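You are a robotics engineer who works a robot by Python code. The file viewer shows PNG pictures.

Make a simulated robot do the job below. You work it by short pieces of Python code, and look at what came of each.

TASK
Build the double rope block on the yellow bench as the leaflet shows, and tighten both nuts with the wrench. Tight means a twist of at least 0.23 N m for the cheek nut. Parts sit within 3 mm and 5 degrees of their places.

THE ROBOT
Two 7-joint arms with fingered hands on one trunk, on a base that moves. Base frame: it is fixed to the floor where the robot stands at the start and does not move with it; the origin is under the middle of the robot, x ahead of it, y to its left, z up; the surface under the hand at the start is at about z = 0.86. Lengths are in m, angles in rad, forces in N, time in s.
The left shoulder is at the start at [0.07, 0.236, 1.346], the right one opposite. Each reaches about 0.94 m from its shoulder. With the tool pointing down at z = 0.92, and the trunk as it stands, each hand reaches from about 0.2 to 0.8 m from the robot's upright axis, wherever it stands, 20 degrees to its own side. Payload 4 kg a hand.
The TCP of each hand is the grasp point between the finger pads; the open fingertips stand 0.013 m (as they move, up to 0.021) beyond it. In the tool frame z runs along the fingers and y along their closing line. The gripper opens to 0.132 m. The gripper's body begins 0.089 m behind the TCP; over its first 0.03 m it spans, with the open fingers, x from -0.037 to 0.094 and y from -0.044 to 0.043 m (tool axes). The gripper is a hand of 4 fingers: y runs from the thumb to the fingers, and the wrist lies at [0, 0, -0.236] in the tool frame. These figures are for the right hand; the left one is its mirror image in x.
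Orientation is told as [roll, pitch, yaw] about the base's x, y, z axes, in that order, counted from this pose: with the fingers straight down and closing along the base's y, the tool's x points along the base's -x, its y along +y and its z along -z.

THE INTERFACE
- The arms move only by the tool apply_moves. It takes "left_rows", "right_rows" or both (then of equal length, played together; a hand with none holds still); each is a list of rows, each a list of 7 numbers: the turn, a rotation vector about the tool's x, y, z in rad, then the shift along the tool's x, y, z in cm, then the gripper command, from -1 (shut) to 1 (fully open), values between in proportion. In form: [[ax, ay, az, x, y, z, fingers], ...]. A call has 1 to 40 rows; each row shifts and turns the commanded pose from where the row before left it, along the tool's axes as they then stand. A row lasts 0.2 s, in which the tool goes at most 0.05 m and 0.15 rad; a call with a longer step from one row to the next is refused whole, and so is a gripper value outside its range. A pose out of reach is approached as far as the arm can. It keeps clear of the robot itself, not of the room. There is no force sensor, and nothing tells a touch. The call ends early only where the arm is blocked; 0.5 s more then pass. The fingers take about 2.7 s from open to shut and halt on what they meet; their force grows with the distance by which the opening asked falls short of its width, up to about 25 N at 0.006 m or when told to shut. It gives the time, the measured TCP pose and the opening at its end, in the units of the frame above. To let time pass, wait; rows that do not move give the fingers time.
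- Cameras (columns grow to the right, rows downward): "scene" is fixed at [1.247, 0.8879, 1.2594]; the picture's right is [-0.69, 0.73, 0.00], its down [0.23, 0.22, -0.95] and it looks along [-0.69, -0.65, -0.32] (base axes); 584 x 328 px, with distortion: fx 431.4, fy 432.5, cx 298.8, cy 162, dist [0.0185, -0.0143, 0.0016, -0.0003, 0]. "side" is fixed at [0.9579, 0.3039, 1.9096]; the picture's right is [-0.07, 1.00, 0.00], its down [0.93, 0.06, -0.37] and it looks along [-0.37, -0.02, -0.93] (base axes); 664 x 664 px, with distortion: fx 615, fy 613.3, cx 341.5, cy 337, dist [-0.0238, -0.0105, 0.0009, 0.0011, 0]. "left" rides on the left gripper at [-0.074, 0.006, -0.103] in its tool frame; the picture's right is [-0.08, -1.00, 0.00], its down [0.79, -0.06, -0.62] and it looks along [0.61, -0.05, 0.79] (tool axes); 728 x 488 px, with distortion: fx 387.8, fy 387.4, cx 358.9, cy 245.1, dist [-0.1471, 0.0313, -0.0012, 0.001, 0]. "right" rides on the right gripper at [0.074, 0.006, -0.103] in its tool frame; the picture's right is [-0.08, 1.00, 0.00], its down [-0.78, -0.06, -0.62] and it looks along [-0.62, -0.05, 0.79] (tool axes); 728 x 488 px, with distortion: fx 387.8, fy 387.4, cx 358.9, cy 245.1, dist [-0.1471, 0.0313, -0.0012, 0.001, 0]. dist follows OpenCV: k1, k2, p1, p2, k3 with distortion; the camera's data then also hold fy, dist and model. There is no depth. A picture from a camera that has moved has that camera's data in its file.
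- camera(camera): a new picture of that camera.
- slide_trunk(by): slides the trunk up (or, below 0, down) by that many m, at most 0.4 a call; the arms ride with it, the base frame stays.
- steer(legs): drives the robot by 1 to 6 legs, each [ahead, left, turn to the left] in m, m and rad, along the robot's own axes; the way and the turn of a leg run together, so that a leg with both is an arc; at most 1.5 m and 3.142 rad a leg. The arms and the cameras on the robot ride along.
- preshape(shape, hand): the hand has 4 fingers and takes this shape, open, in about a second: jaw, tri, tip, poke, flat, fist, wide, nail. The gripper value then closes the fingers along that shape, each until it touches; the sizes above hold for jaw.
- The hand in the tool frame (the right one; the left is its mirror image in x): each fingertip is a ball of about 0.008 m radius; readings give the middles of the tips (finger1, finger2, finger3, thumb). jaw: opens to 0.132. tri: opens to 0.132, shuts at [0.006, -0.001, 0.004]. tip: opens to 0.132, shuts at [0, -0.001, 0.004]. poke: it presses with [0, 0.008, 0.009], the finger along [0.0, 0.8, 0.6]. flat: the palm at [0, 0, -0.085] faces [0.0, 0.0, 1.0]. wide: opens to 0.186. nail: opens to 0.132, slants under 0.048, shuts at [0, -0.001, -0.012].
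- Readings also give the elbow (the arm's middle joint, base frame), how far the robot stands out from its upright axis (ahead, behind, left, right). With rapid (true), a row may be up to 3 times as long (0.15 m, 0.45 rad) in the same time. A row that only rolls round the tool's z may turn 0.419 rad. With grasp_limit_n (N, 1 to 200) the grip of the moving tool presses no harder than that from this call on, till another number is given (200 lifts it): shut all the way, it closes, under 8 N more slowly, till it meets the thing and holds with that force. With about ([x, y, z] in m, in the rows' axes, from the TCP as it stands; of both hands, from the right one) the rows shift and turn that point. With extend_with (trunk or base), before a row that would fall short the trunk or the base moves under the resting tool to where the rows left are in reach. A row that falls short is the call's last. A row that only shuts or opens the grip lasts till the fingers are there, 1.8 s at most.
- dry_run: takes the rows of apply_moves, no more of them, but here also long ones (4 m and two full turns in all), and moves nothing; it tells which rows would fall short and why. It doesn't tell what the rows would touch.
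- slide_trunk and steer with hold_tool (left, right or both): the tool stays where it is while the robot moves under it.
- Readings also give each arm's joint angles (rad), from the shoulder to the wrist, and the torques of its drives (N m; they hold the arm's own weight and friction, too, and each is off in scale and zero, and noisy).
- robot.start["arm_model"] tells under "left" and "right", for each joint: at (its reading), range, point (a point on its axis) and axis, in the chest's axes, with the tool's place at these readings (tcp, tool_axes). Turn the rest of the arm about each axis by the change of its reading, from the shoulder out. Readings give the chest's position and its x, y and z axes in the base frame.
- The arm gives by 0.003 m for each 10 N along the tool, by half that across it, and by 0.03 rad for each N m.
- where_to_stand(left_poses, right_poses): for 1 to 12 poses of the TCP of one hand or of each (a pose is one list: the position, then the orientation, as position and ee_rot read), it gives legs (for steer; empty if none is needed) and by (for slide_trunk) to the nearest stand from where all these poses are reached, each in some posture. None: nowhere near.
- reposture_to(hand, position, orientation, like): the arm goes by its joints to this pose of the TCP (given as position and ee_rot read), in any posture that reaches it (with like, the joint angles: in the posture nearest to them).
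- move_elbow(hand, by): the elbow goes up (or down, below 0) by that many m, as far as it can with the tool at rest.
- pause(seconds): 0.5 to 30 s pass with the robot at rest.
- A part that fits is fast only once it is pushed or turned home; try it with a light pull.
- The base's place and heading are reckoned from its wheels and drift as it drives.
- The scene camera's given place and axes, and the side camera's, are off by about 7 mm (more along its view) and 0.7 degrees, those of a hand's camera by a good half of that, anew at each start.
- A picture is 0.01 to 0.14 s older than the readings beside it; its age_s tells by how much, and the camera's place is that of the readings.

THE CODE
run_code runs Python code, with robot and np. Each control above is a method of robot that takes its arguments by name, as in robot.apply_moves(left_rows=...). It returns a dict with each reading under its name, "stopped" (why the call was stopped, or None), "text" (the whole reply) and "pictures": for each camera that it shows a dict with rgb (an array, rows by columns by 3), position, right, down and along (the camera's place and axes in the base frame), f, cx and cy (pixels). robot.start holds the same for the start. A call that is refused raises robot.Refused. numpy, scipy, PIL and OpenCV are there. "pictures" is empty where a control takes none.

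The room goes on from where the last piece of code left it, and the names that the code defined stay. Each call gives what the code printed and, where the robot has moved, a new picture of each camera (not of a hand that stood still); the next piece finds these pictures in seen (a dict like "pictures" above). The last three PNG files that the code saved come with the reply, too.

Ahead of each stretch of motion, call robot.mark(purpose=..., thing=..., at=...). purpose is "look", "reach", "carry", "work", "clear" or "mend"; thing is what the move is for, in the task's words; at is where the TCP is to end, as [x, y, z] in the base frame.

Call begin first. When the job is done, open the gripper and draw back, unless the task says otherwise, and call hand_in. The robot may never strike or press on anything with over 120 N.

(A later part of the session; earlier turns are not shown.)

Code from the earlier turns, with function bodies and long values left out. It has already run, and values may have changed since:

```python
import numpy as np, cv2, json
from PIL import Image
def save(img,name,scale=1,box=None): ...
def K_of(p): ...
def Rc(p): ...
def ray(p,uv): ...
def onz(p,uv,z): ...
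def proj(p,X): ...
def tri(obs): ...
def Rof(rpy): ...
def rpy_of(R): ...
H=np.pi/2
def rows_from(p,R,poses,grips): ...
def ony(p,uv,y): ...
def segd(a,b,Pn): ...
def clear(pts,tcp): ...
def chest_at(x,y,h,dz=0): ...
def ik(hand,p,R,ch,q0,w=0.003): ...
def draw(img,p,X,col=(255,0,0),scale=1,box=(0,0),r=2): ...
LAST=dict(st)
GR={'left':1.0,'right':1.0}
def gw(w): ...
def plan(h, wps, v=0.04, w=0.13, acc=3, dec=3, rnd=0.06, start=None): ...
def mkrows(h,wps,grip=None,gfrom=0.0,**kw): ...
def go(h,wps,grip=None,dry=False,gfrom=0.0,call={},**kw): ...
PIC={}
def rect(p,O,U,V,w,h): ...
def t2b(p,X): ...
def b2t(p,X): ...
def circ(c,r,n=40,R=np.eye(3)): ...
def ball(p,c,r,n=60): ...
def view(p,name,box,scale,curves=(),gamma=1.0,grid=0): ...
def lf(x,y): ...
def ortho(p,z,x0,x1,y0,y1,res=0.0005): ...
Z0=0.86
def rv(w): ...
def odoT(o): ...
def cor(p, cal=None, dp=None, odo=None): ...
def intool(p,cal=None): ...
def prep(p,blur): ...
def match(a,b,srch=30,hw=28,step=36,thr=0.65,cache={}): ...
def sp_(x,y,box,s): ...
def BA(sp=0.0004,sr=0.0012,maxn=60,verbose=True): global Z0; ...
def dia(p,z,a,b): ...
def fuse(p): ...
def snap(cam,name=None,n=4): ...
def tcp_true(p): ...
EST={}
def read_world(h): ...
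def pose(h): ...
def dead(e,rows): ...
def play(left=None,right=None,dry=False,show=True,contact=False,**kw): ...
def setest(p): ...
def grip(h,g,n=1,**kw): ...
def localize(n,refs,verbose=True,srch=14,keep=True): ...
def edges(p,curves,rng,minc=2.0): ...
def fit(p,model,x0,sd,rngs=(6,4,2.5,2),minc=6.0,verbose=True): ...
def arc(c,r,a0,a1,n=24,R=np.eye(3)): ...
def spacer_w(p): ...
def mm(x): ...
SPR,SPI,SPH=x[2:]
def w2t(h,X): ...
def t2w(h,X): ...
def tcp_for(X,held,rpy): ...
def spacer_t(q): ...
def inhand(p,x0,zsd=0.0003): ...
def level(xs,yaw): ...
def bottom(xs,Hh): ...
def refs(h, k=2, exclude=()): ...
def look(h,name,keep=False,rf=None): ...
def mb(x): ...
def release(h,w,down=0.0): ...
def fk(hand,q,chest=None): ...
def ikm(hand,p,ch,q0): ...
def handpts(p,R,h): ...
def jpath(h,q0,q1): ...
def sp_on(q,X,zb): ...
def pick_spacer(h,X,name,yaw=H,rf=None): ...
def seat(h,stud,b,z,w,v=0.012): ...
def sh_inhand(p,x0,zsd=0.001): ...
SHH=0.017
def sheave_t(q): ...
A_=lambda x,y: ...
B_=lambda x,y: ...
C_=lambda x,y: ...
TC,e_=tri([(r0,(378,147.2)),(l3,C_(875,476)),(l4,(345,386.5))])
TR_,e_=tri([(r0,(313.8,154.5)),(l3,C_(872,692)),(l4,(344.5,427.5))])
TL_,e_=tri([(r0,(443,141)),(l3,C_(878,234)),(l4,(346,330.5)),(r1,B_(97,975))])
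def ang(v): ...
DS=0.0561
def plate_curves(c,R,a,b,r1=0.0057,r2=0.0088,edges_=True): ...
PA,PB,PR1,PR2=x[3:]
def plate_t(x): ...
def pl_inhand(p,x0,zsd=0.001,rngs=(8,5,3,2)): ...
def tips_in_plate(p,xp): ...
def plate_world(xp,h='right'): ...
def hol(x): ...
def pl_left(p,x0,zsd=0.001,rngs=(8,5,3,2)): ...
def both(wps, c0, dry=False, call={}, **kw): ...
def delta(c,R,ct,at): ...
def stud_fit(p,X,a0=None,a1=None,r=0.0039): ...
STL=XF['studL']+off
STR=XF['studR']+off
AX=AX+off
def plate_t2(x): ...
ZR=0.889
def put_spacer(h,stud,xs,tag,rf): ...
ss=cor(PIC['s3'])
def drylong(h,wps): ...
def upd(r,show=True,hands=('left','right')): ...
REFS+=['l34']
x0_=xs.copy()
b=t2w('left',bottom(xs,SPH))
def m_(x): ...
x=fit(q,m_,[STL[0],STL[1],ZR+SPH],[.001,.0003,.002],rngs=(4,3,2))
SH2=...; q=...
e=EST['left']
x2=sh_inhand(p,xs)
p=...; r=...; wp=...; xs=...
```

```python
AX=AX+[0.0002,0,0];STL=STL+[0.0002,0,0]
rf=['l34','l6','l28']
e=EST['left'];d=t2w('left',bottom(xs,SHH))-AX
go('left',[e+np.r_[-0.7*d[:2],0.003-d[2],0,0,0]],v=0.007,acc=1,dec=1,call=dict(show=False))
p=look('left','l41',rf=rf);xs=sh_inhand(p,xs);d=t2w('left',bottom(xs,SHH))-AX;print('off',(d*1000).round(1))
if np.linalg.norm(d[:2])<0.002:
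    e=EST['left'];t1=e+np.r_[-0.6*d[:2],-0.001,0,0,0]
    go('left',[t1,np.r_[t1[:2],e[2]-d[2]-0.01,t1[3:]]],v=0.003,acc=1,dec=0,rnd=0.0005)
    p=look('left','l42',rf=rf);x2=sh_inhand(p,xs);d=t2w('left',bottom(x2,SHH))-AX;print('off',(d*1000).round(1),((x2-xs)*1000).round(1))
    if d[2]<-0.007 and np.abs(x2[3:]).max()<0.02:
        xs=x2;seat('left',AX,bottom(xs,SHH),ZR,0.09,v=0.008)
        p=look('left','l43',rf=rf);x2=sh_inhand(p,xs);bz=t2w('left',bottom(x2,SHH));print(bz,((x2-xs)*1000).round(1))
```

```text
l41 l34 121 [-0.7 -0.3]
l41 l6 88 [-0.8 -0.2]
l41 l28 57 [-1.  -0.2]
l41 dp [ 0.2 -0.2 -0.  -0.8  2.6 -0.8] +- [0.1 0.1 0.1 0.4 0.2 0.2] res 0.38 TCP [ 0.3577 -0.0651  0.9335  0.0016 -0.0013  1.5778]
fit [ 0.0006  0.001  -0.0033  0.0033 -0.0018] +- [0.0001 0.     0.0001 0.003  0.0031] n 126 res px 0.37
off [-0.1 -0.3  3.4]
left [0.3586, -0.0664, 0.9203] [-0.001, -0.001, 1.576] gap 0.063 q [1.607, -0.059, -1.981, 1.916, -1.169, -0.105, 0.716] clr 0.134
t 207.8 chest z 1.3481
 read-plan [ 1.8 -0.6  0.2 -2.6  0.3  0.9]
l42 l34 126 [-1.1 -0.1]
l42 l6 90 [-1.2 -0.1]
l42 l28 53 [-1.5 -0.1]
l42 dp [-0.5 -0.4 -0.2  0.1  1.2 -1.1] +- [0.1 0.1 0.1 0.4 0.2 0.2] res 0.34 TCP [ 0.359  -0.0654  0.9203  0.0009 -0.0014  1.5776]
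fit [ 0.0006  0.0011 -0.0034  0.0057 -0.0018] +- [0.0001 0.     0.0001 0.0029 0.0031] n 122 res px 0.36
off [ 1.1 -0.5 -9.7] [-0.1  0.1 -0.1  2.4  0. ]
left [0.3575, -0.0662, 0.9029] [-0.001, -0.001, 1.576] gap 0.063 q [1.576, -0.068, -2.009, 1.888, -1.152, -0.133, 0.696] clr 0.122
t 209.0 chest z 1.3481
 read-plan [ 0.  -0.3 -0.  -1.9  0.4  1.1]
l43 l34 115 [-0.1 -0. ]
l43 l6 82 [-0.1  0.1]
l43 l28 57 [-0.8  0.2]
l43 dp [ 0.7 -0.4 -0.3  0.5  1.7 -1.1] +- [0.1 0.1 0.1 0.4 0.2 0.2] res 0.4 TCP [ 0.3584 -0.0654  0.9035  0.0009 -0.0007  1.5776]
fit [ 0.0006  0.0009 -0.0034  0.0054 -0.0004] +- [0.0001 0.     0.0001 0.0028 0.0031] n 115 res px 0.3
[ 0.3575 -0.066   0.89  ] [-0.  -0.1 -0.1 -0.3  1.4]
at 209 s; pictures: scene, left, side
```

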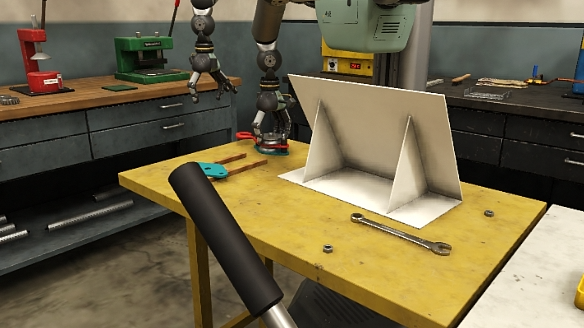

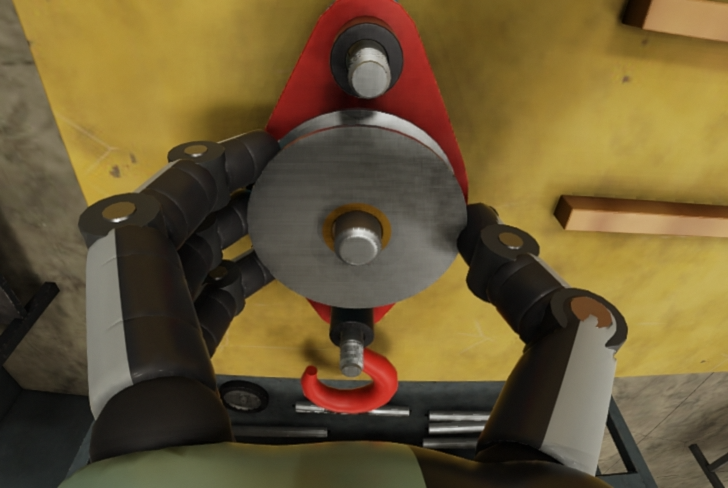

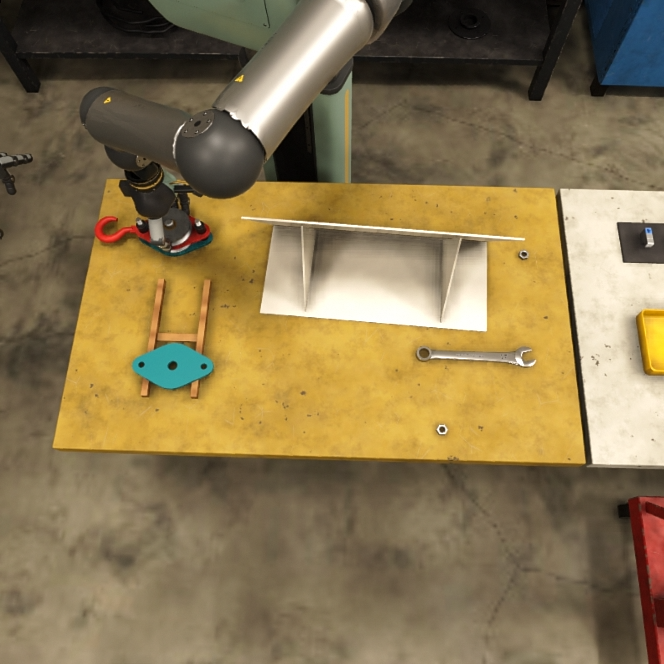

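```python
robot.mark(purpose='clear',thing='second sheave',at=[0.358,-0.065,0.97])
release('left',0.1,0.0007);print(LAST['left_finger_gap'])
p=look('left','l44',rf=rf);x2=sh_inhand(p,x2,0.002);print('sheave top',t2w('left',x2[:3]))
aT=ang(TL_-TR_);print(aT)
robot.mark(purpose='reach',thing='top cheek',at=[float(TC[0]),float(TC[1]),0.881])
e=EST['left'];wp=[np.r_[e[:2],0.972,0,0,H],np.r_[TC[:2],0.965,0,0,aT],np.r_[TC[:2],0.912,0,0,aT]]
r=go('left',wp,rnd=0.04,v=0.035,dry=True)
if 'every row is in reach' in r['text']:
    go('left',wp,rnd=0.04,v=0.035)
    p=look('left','l45',rf=['l4','l3','r0']);q=cor(p)
    x=fit(q,lambda x:plate_curves(np.r_[x[:2],0.8801],rv([0,0,x[2]]),x[3],PB,x[4],x[5]),[TC[0],TC[1],aT,PA,PR1,PR2],[.002,.002,.02,.001,.0003,.0003],rngs=(8,4,2,1.5))
    TC=np.r_[x[:2],0.8801];aT=x[2];PA,PR1,PR2=x[3:]
    view(q,'a.png',(180,0,560,340),2.5,plate_curves(TC,rv([0,0,aT]),PA,PB,PR1,PR2),gamma=0.8,grid=20)
```

```text
0.1007
l44 l34 111 [-0.9  0.5]
l44 l6 80 [-0.9  0.5]
l44 l28 59 [-1.   0.5]
l44 dp [-0.5  0.5 -0.1 -0.6  0.8 -0.5] +- [0.1 0.1 0.1 0.4 0.2 0.2] res 0.34 TCP [ 0.3583 -0.0653  0.9021  0.0005 -0.0013  1.5776]
fit [ 0.0012  0.0003 -0.0048  0.0018  0.0024] +- [0.0001 0.     0.0001 0.0027 0.0031] n 116 res px 0.35
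sheave top [ 0.358  -0.0664  0.9069]
1.612156909386367
14 every row is in reach
left fingertips at the last pose, as now bent (base frame): [[0.568, -0.002, 0.908], [0.569, -0.025, 0.907], [0.571, -0.048, 0.908], [0.687, -0.02, 0.91]]
left [0.6273, -0.0237, 0.9119] [-0.005, -0.002, 1.609] gap 0.1002 q [1.655, 0.18, -2.128, 1.353, -1.054, 0.183, 0.003] clr 0.141
t 214.5 chest z 1.3445
 read-plan [-0.5 -1.4 -0.1 -5.  -2.  -0.5]
l45 l4 26 [0.1 0.2]
l45 l3 162 [0.1 0.3]
l45 r0 144 [0.1 0.3]
l45 dp [ 0.4 -0.3 -0.7 -0.5  0.3  0.1] +- [0.1 0.1 0.1 0.4 0.3 0.3] res 0.37 TCP [ 0.6291 -0.0222  0.9118 -0.0043 -0.0014  1.6127]
fit [ 0.6286 -0.0211  1.6112  0.0481  0.0057  0.0085] +- [0.    0.    0.001 0.    0.    0.   ] n 155 res px 0.3
at 215 s; pictures: scene, left, side, a.png
```

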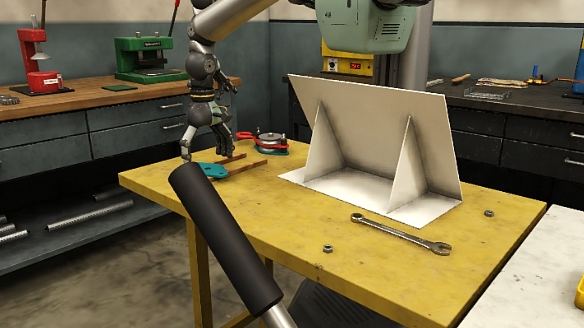

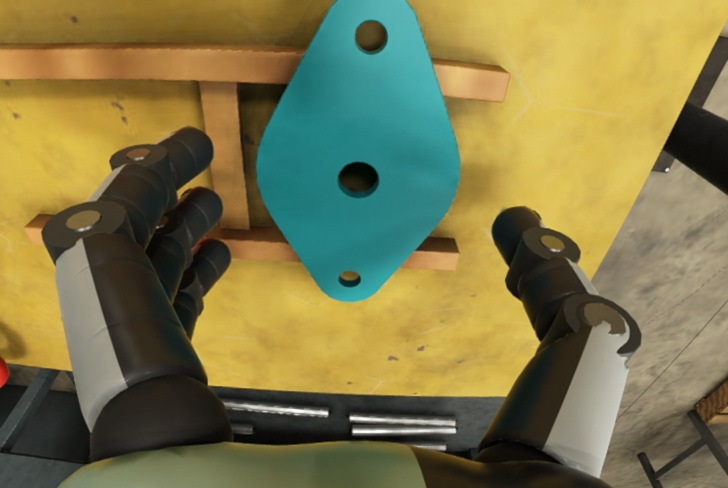

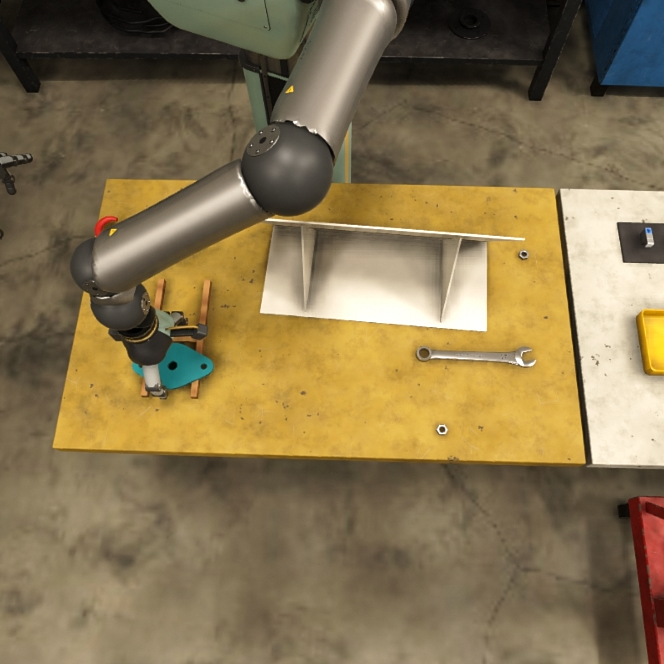

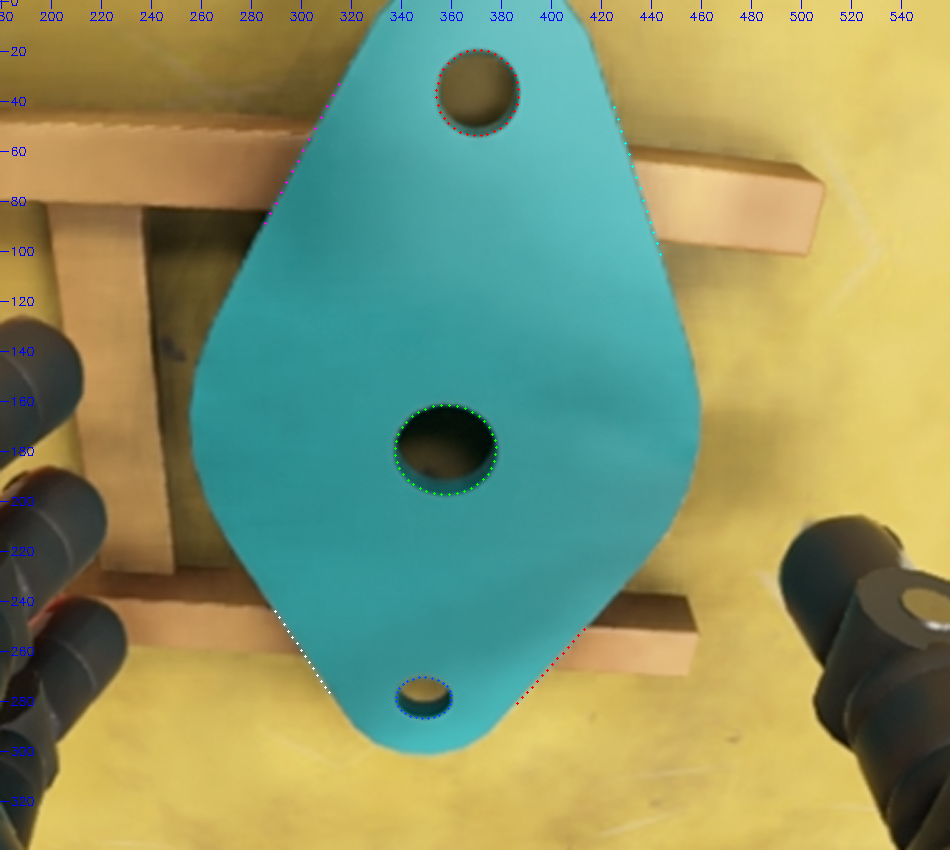

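```python
go('left',[np.r_[TC[:2],0.8806,0,0,aT]],grip=gw(0.096),v=0.012,acc=1,dec=2,call=dict(show=False))
grip('left',-1,grasp_limit_n=18);upd(robot.pause(seconds=0.7),hands=('left',))
p=look('left','l46',rf=['l45','l3']);xp=pl_inhand(p,np.r_[w2t('left',TC),0,0,0],0.0007);print(tips_in_plate(p,xp))
robot.mark(purpose='carry',thing='top cheek',at=[float(AX[0]),float(AX[1]),0.914])
e=EST['left'];go('left',[e+[0,0,0.014,0,0,0]],v=0.005,acc=1,dec=0)
p=look('left','l47',rf=['l45','l3']);xp=pl_inhand(p,xp,0.002,(12,8,5,3,2));print(tips_in_plate(p,xp));c,R=plate_world(xp,'left');print(c,rpy_of(R))
q=cor(PIC['l44'])
a=view(q,None,(340,45,400,105),10,[circ(STL,0.004)],gamma=0.8,grid=10);b=view(q,None,(328,215,388,275),10,[circ(AX,0.0055)],gamma=0.8,grid=10);c_=view(q,None,(322,340,382,400),10,[circ(STR,0.004)],gamma=0.8,grid=10)
Image.fromarray(np.hstack([a,b,c_])).save('a.png')
```

```text
left [0.6287, -0.0213, 0.8816] [-0.005, -0.002, 1.61] gap 0.0763 q [1.595, 0.164, -2.147, 1.307, -1.019, 0.157, -0.016] clr 0.121
t 217.4 chest z 1.3445
 read-plan [ 0.7  0.8  0.8 -3.4 -1.2  1.3]
left [0.6287, -0.0213, 0.8815] [-0.004, -0.002, 1.609] gap 0.0745 q [1.595, 0.164, -2.147, 1.306, -1.019, 0.159, -0.016] clr 0.121
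t 218.1 chest z 1.3445
l46 l45 127 [-1.   0.6]
l46 l3 141 [-0.9  0.6]
l46 dp [-0.6 -0.3 -0.8 -0.6  1.5  0.9] +- [0.1 0.1 0.1 0.3 0.2 0.3] res 0.38 TCP [ 0.6285 -0.0205  0.8812 -0.0028 -0.0012  1.6126]
fit [ 0.0005 -0.0004  0.0011 -0.0062 -0.0048  0.0016] +- [0.     0.     0.0001 0.0042 0.0017 0.0008] n 166 res px 0.31
[[-23.8  42.5   4.4]
 [ -0.1  48.7   4.3]
 [ 22.5  42.6   3.8]
 [ -0.7 -48.5   2.2]]
left [0.6274, -0.0223, 0.8949] [-0.004, -0.002, 1.609] gap 0.0745 q [1.62, 0.176, -2.133, 1.333, -1.04, 0.164, -0.007] clr 0.13
t 219.2 chest z 1.3445
 read-plan [-0.3 -0.3 -0.3 -1.2 -0.8 -1. ]
l47 l45 141 [ 0.2 -0.6]
l47 l3 145 [ 0.1 -0.6]
l47 dp [ 0.1 -0.4 -0.  -0.7 -0.2  0.3] +- [0.1 0.1 0.1 0.3 0.2 0.3] res 0.38 TCP [ 0.6282 -0.0205  0.8951 -0.0037 -0.001   1.6127]
fit [ 0.0004 -0.0004  0.0013 -0.0038 -0.0074  0.0007] +- [0.0001 0.     0.0001 0.0043 0.002  0.0008] n 163 res px 0.35
[[-23.8  42.5   4.1]
 [ -0.1  48.6   4. ]
 [ 22.5  42.6   3.4]
 [ -0.8 -48.7   2.1]]
[ 0.6285 -0.0209  0.8938] [ 0.0001 -0.0085  1.6121]
at 219 s; pictures: scene, left, side, a.png
```

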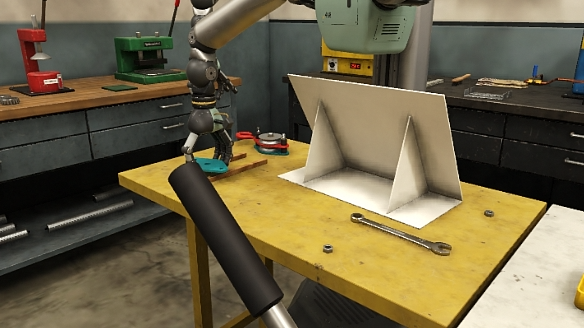

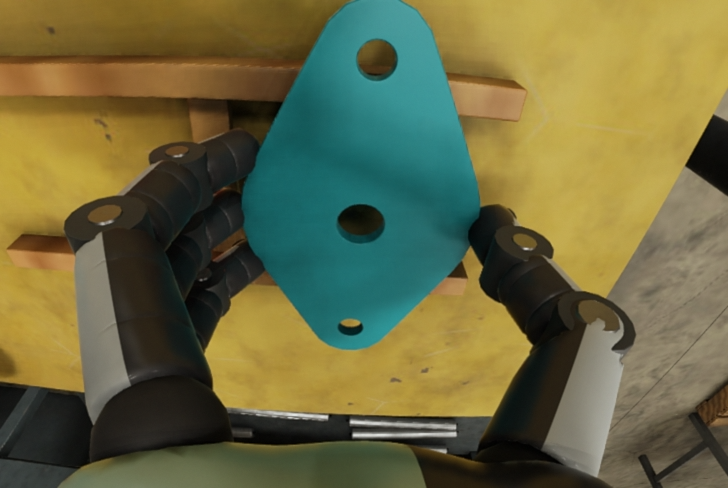

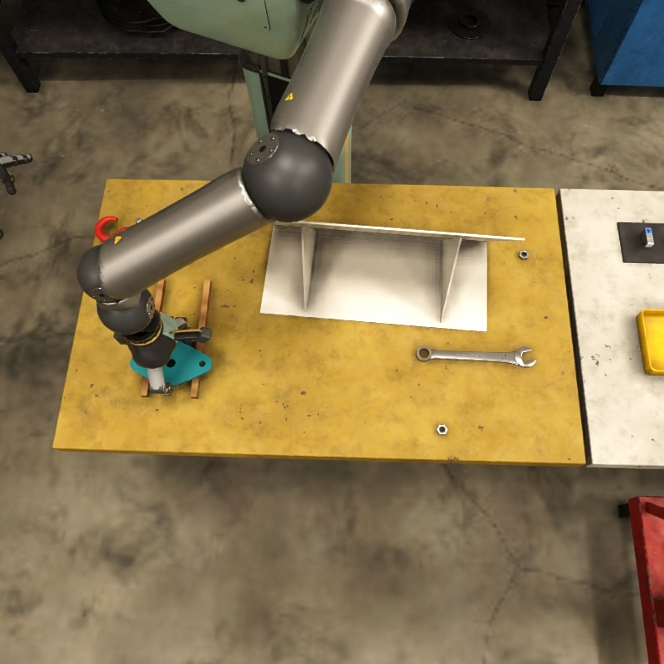

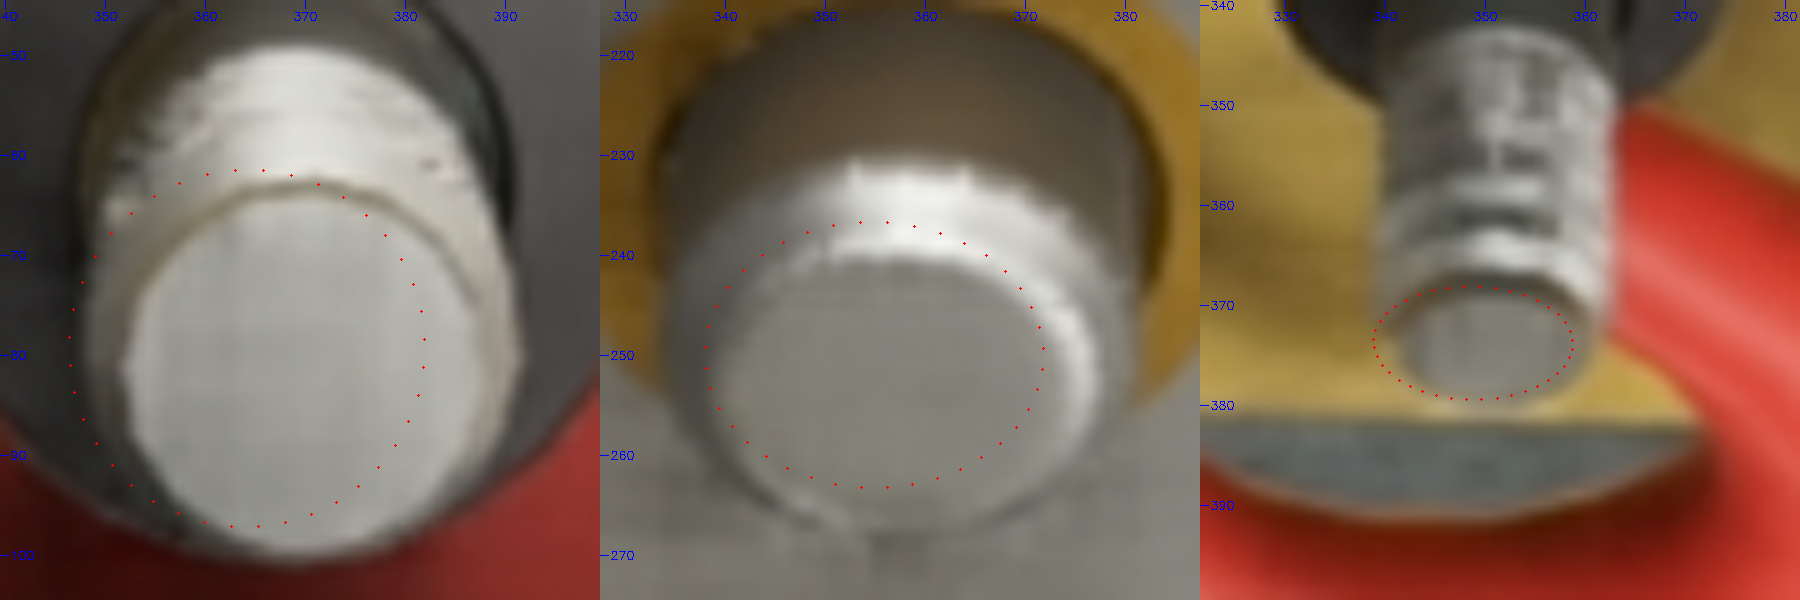

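```python
STL=onz(q,(369.8,82),0.9254);STR=onz(q,(351.2,374.2),0.9254);print(STL,STR,np.linalg.norm(STL-STR))
SC=0.5*(STL+STR);aS=ang(STL-STR);u=np.array([np.cos(aS),np.sin(aS),0]);SC=STL-DS*u;STR=STL-2*DS*u;AX=np.r_[SC[:2],0.9164]
def pose_for_plate(xp,ct,at):
    R=Rof([0,0,at])@rv(xp[3:6]).T;return np.r_[ct-R@xp[:3],rpy_of(R)]
TT=0.0056
tg=pose_for_plate(xp,SC+[0,0,TT+0.013],aS);e=EST['left']
wp=[np.r_[e[:2],0.955,e[3:]],np.r_[0.5,tg[1],0.962,tg[3:]],np.r_[tg[:2],0.962,tg[3:]],tg]
r=go('left',wp,v=0.025,rnd=0.04,dry=True)
if 'every row is in reach' in r['text']:
    go('left',wp,v=0.025,rnd=0.04)
    p=look('left','l48',rf=rf);xp=pl_inhand(p,xp,0.001);c,R=plate_world(xp,'left');d=delta(c,R,SC,aS);print(c,rpy_of(R),(d*1000).round(1))
    if np.abs(xp[3:5]).max()<0.03:
        go('left',[EST['left']+np.r_[0.7*d[:2],d[2]+TT+0.003,0.6*d[3:]]],v=0.005,acc=1,dec=1,call=dict(show=False))
        p=look('left','l49',rf=rf);xp=pl_inhand(p,xp,0.001);c,R=plate_world(xp,'left');d=delta(c,R,SC,aS);print(c,rpy_of(R),(d*1000).round(1))
        view(cor(p),'a.png',(335,20,415,100),10,[circ(STL,0.004),circ(c-DS*R[:,0],PR1,30,R)],gamma=0.7,grid=20)
```

```text
[ 0.3559 -0.0099  0.9254] [ 0.3599 -0.1219  0.9254] 0.11204873111455231
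17 every row is in reach
left fingertips at the last pose, as now bent (base frame): [[0.314, -0.043, 0.942], [0.309, -0.066, 0.942], [0.315, -0.089, 0.942], [0.406, -0.063, 0.943]]
left [0.3584, -0.0652, 0.9471] [0.002, 0.003, 1.602] gap 0.0745 q [1.649, -0.035, -1.923, 1.969, -1.21, -0.068, 0.773] clr 0.143
t 223.1 chest z 1.3465
 read-plan [ 1.9  1.1  1.8  5.8 -4.4 -2.1]
l48 l34 129 [-1.2  0.4]
l48 l6 91 [-1.4  0.5]
l48 l28 49 [-1.3  0.5]
l48 dp [-0.4  0.3 -0.6 -0.7  0.5 -1. ] +- [0.1 0.1 0.1 0.4 0.2 0.2] res 0.36 TCP [ 0.3583 -0.0636  0.9474  0.0028  0.0044  1.6033]
fit [ 0.0006 -0.0004  0.0017 -0.007  -0.0015  0.0007] +- [0.0001 0.     0.0001 0.0052 0.0019 0.0009] n 161 res px 0.37
[ 0.3587 -0.0642  0.9458] [0.0099 0.0029 1.6026] [ -0.8  -1.7 -20.4   3.3  -9.7   3.5]
l49 l34 117 [-1.9 -0.1]
l49 l6 83 [-2.  0.]
l49 l28 49 [-2.1  0.1]
l49 dp [-1.  -0.5 -0.9 -0.5  0.3 -0.4] +- [0.1 0.1 0.1 0.4 0.2 0.2] res 0.35 TCP [ 0.3571 -0.0653  0.9347  0.0024  0.0037  1.603 ]
fit [ 0.0006 -0.0003  0.0015 -0.0038 -0.004   0.0004] +- [0.     0.     0.0001 0.0049 0.0018 0.0008] n 159 res px 0.34
[ 0.3575 -0.0658  0.9332] [ 0.0062 -0.0003  1.6026] [ 0.4 -0.1 -7.8 -0.1 -6.2  3.5]
at 224 s; pictures: scene, left, side, a.png
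```

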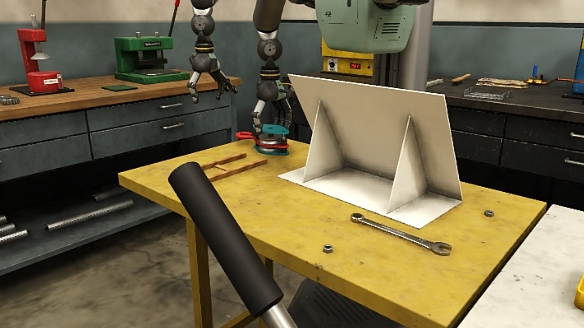

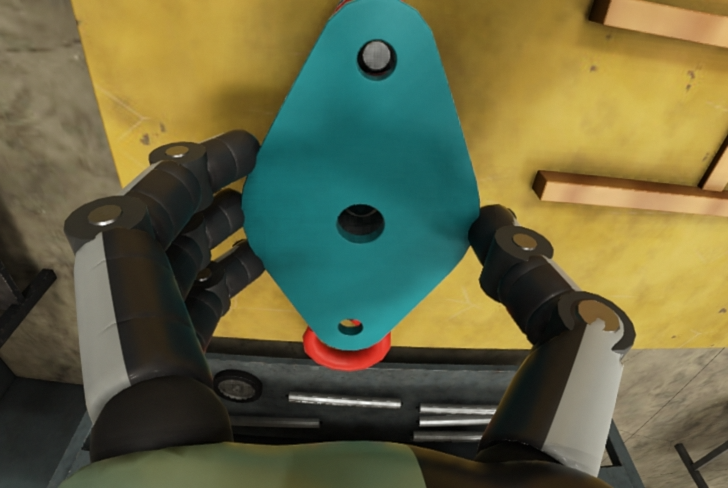

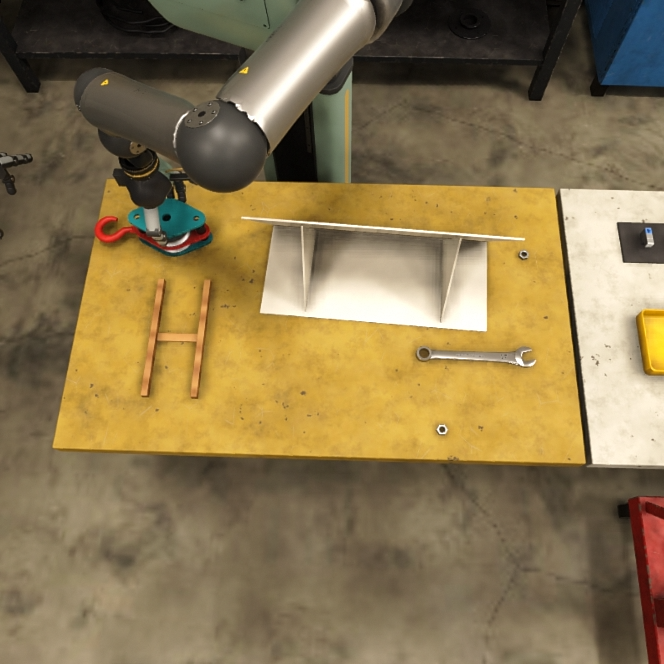

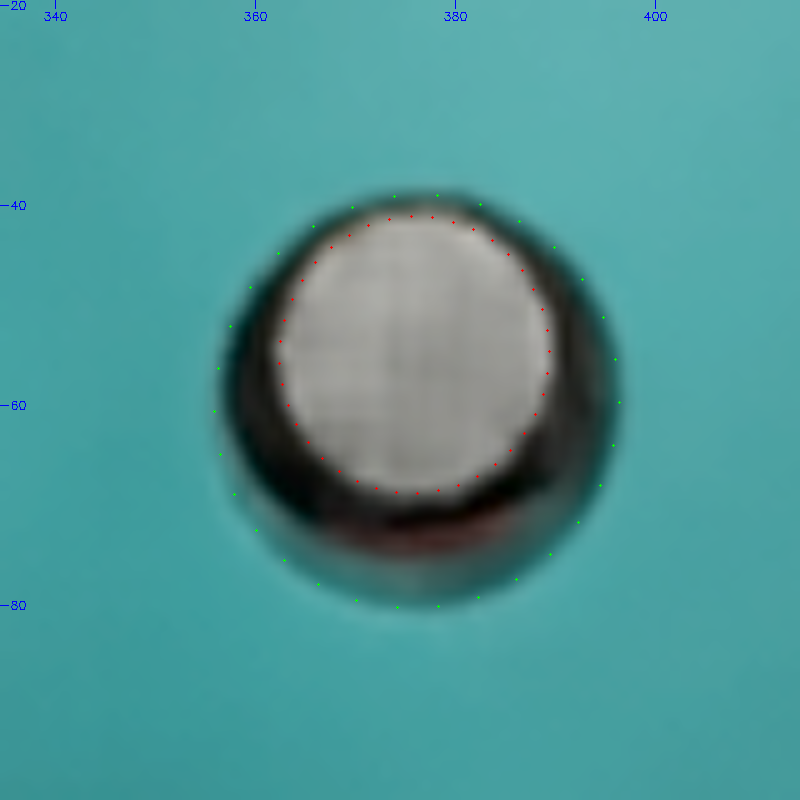

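```python
import inspect
c,R=plate_world(xp,'left');print(c, delta(c,R,SC,aS), SC)
robot.mark(purpose='carry',thing='top cheek',at=[0.357,-0.065,0.915])
e=EST['left'].copy()
tg=e+np.array([0.0003,-0.0001,-0.008,0,0,0.002])
go('left',[tg],v=0.003,acc=1,dec=1)
p=look('left','l50',rf=rf)
xp1=fit(intool(p),plate_t,xp,[.003,.003,.001,.05,.05,.05],rngs=(8,5,3,2))
print(xp,xp1)
c,R=plate_world(xp1,'left');print(c,delta(c,R,SC,aS))
view(intool(p),'a.png',(0,0,728,488),1.6,curves=plate_t(xp1))
```

```text
[ 0.3575 -0.0658  0.9332] [ 0.0004 -0.0001 -0.0078 -0.0001 -0.0062  0.0035] [ 0.3579 -0.0659  0.9254]
left [0.3578, -0.0655, 0.9271] [0.002, 0.003, 1.6] gap 0.0745 q [1.611, -0.047, -1.958, 1.934, -1.189, -0.103, 0.749] clr 0.136
t 225.5 chest z 1.3465
 read-plan [ 1.4  0.7  0.4 -0.4 -0.7 -2.4]
l50 l34 120 [-1.2 -0.2]
l50 l6 90 [-1.3 -0.1]
l50 l28 50 [-1.2 -0.1]
l50 dp [-0.9 -0.3  0.  -0.4  1.1  0.7] +- [0.1 0.1 0.1 0.4 0.2 0.2] res 0.34 TCP [ 0.3577 -0.0647  0.927   0.0023  0.0033  1.6035]
fit [ 0.0005 -0.0003  0.0015 -0.0033 -0.0076  0.0001] +- [0.0001 0.     0.0001 0.0041 0.0021 0.0008] n 155 res px 0.31
[ 0.0006 -0.0003  0.0015 -0.0038 -0.004   0.0004] [ 0.0005 -0.0003  0.0015 -0.0033 -0.0076  0.0001]
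[ 0.358  -0.0652  0.9255] [-0.0001 -0.0007 -0.0001 -0.0042 -0.0058  0.0027]
at 225 s; pictures: scene, left, side, a.png
```

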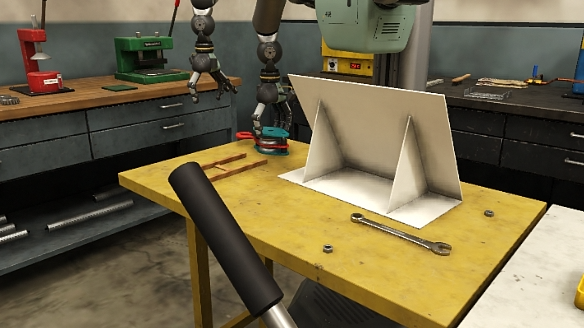

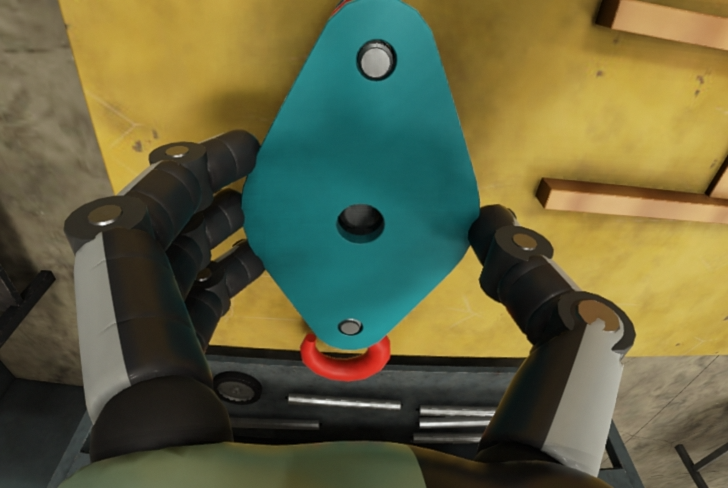

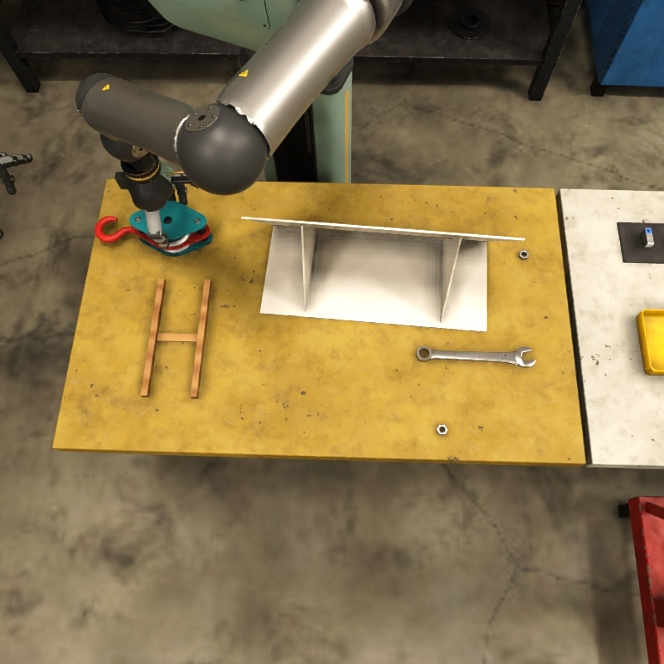

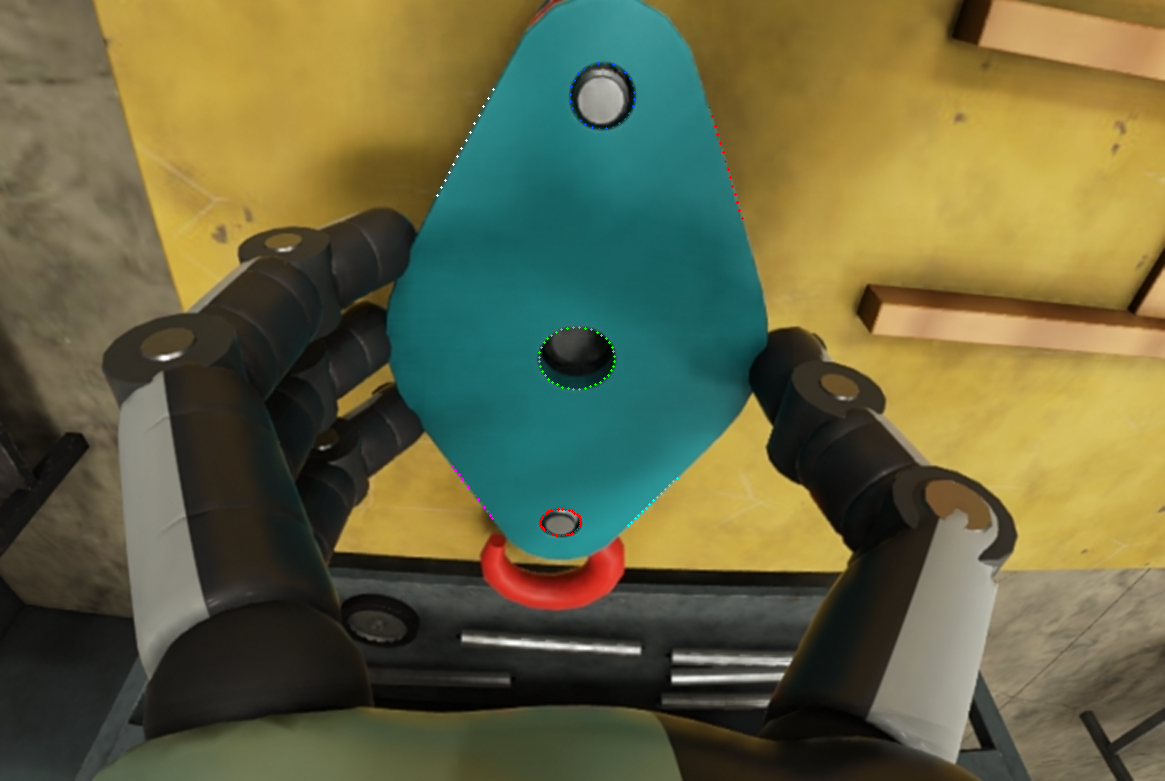

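```python
xp=xp1
e=EST['left'].copy()
tg=e+np.array([-0.0001,-0.0004,-0.0122,0,0,0.001])
go('left',[tg],v=0.003,acc=1,dec=2)
p=look('left','l51',rf=rf)
xp1=fit(intool(p),plate_t,xp,[.003,.003,.001,.05,.05,.05],rngs=(8,5,3,2))
print(xp,xp1)
c,R=plate_world(xp1,'left');print(c,delta(c,R,SC,aS))
view(intool(p),'a.png',(150,0,600,400),2.4,curves=plate_t(xp1))
```

```text
left [0.3563, -0.0649, 0.917] [0.0, 0.003, 1.6] gap 0.0745 q [1.597, -0.059, -1.99, 1.915, -1.161, -0.119, 0.74] clr 0.131
t 226.9 chest z 1.3491
 read-plan [-0.3  1.   2.2 -2.3 -0.3 -1.9]
l51 l34 119 [-0.9 -0.1]
l51 l6 88 [-0.6  0.1]
l51 l28 49 [-1.6  0.3]
l51 dp [ 0.2 -0.7 -0.8 -1.1  2.2  0.6] +- [0.1 0.1 0.1 0.4 0.2 0.2] res 0.37 TCP [ 0.3572 -0.0652  0.9154  0.0025  0.0046  1.6032]
fit [ 0.0008 -0.0001  0.0009  0.0185 -0.0275  0.0038] +- [0.0001 0.     0.0001 0.0054 0.0028 0.0012] n 124 res px 0.34
[ 0.0005 -0.0003  0.0015 -0.0033 -0.0076  0.0001] [ 0.0008 -0.0001  0.0009  0.0185 -0.0275  0.0038]
[ 0.3574 -0.066   0.9146] [ 0.0005  0.      0.0108 -0.0234  0.0152  0.0067]
at 227 s; pictures: scene, left, side, a.png
```

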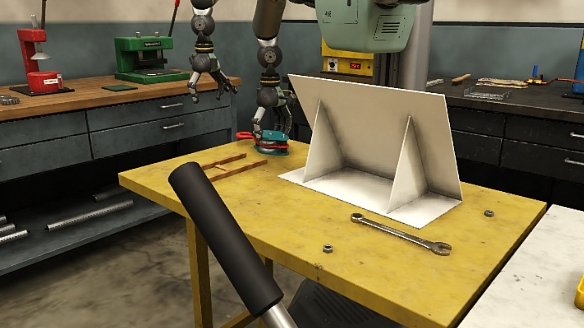

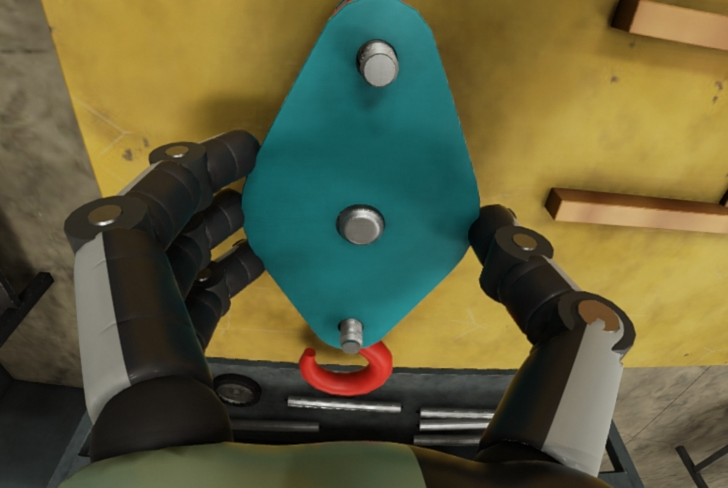

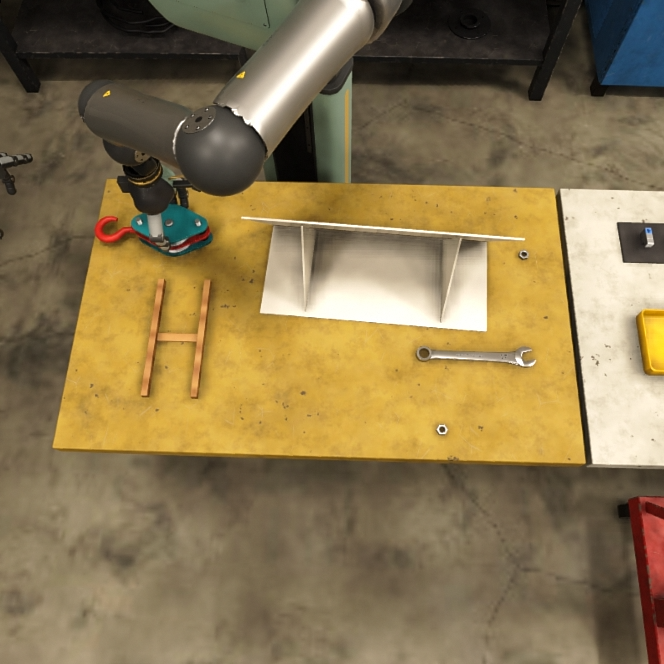

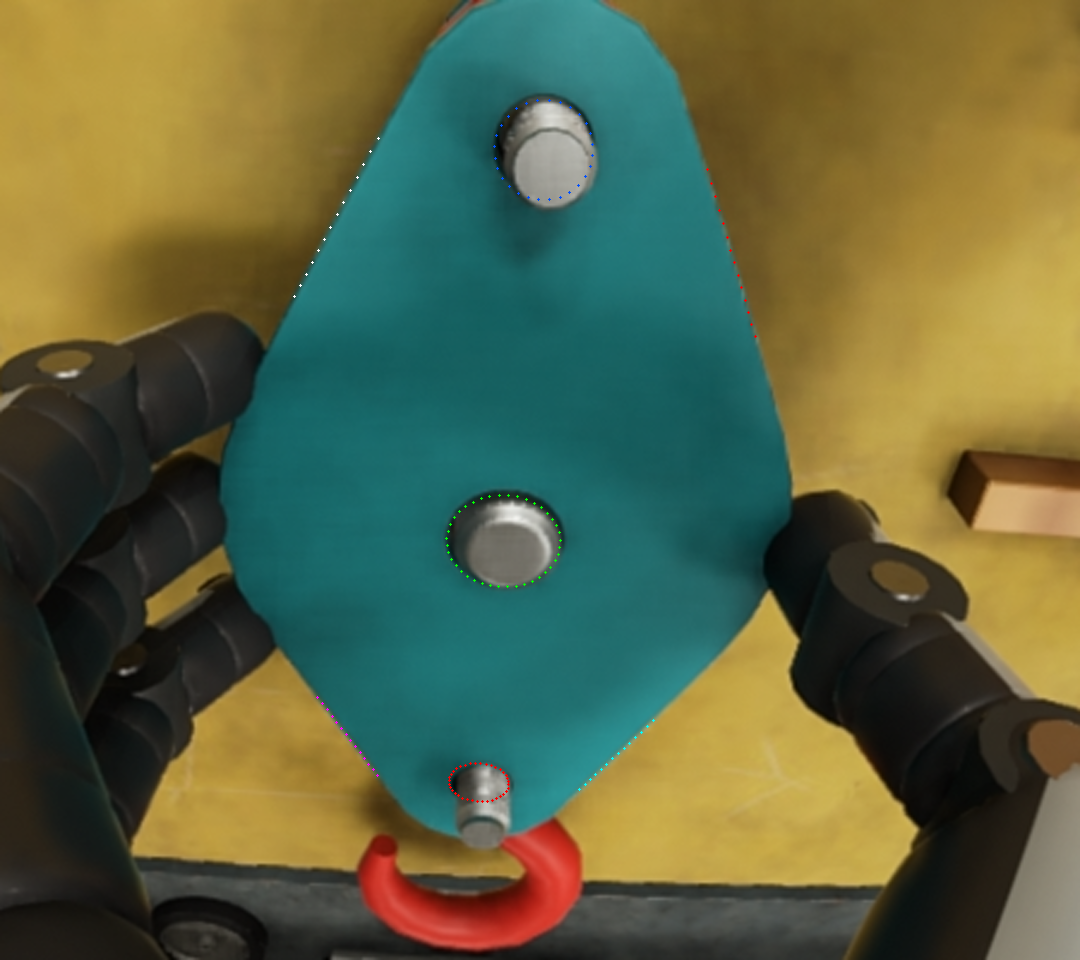

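```python
e=EST['left'].copy()
play(left=[[0,0,0,0,0,0.13,-1.0]],show=False)
robot.mark(purpose='clear',thing='top cheek',at=[0.357,-0.06,0.975])
release('left',0.1)
e=EST['left'].copy()
go('left',[np.r_[e[:2],0.975,0,0,e[5]]],v=0.02,acc=2,dec=2)
p=look('left','l52',rf=rf)
q=cor(p)
def cheek_w(x): return plate_curves(np.array(x[:3]),Rof([x[3],x[4],x[5]]),PA,PB,PR1,PR2)[3:]
a=stud_fit(p,np.r_[STL[:2],0.9254]);b=stud_fit(p,np.r_[STR[:2],0.9254])
print(STL,STR,DS)
view(q,'a.png',(200,40,560,400),3,curves=[circ(np.r_[a[:2],0.9254],a[2]),circ(np.r_[b[:2],0.9254],b[2])])
```

```text
left [0.3561, -0.066, 0.9739] [0.002, 0.003, 1.602] gap 0.101 q [1.693, -0.028, -1.874, 1.998, -1.236, -0.019, 0.798] clr 0.145
t 230.6 chest z 1.3491
 read-plan [ 0.4  0.1 -1.1  2.   3.   1.8]
l52 l34 163 [-0.6  0.2]
l52 l6 121 [-0.8  0.3]
l52 l28 80 [-0.6  0.3]
l52 dp [ 0.4  0.  -1.  -1.3  0.8 -0.8] +- [0.1 0.1 0.1 0.4 0.2 0.2] res 0.35 TCP [ 0.3571 -0.0648  0.974   0.003   0.0041  1.6035]
fit [ 0.3564 -0.0099  0.0043] +- [0.0001 0.0001 0.0001] n 31 res px 0.39
fit [ 0.3598 -0.1216  0.0045] +- [0.0001 0.0001 0.0001] n 28 res px 0.18
[ 0.3559 -0.0099  0.9254] [ 0.3599 -0.122   0.9254] 0.0561
at 231 s; pictures: scene, left, side, a.png
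```

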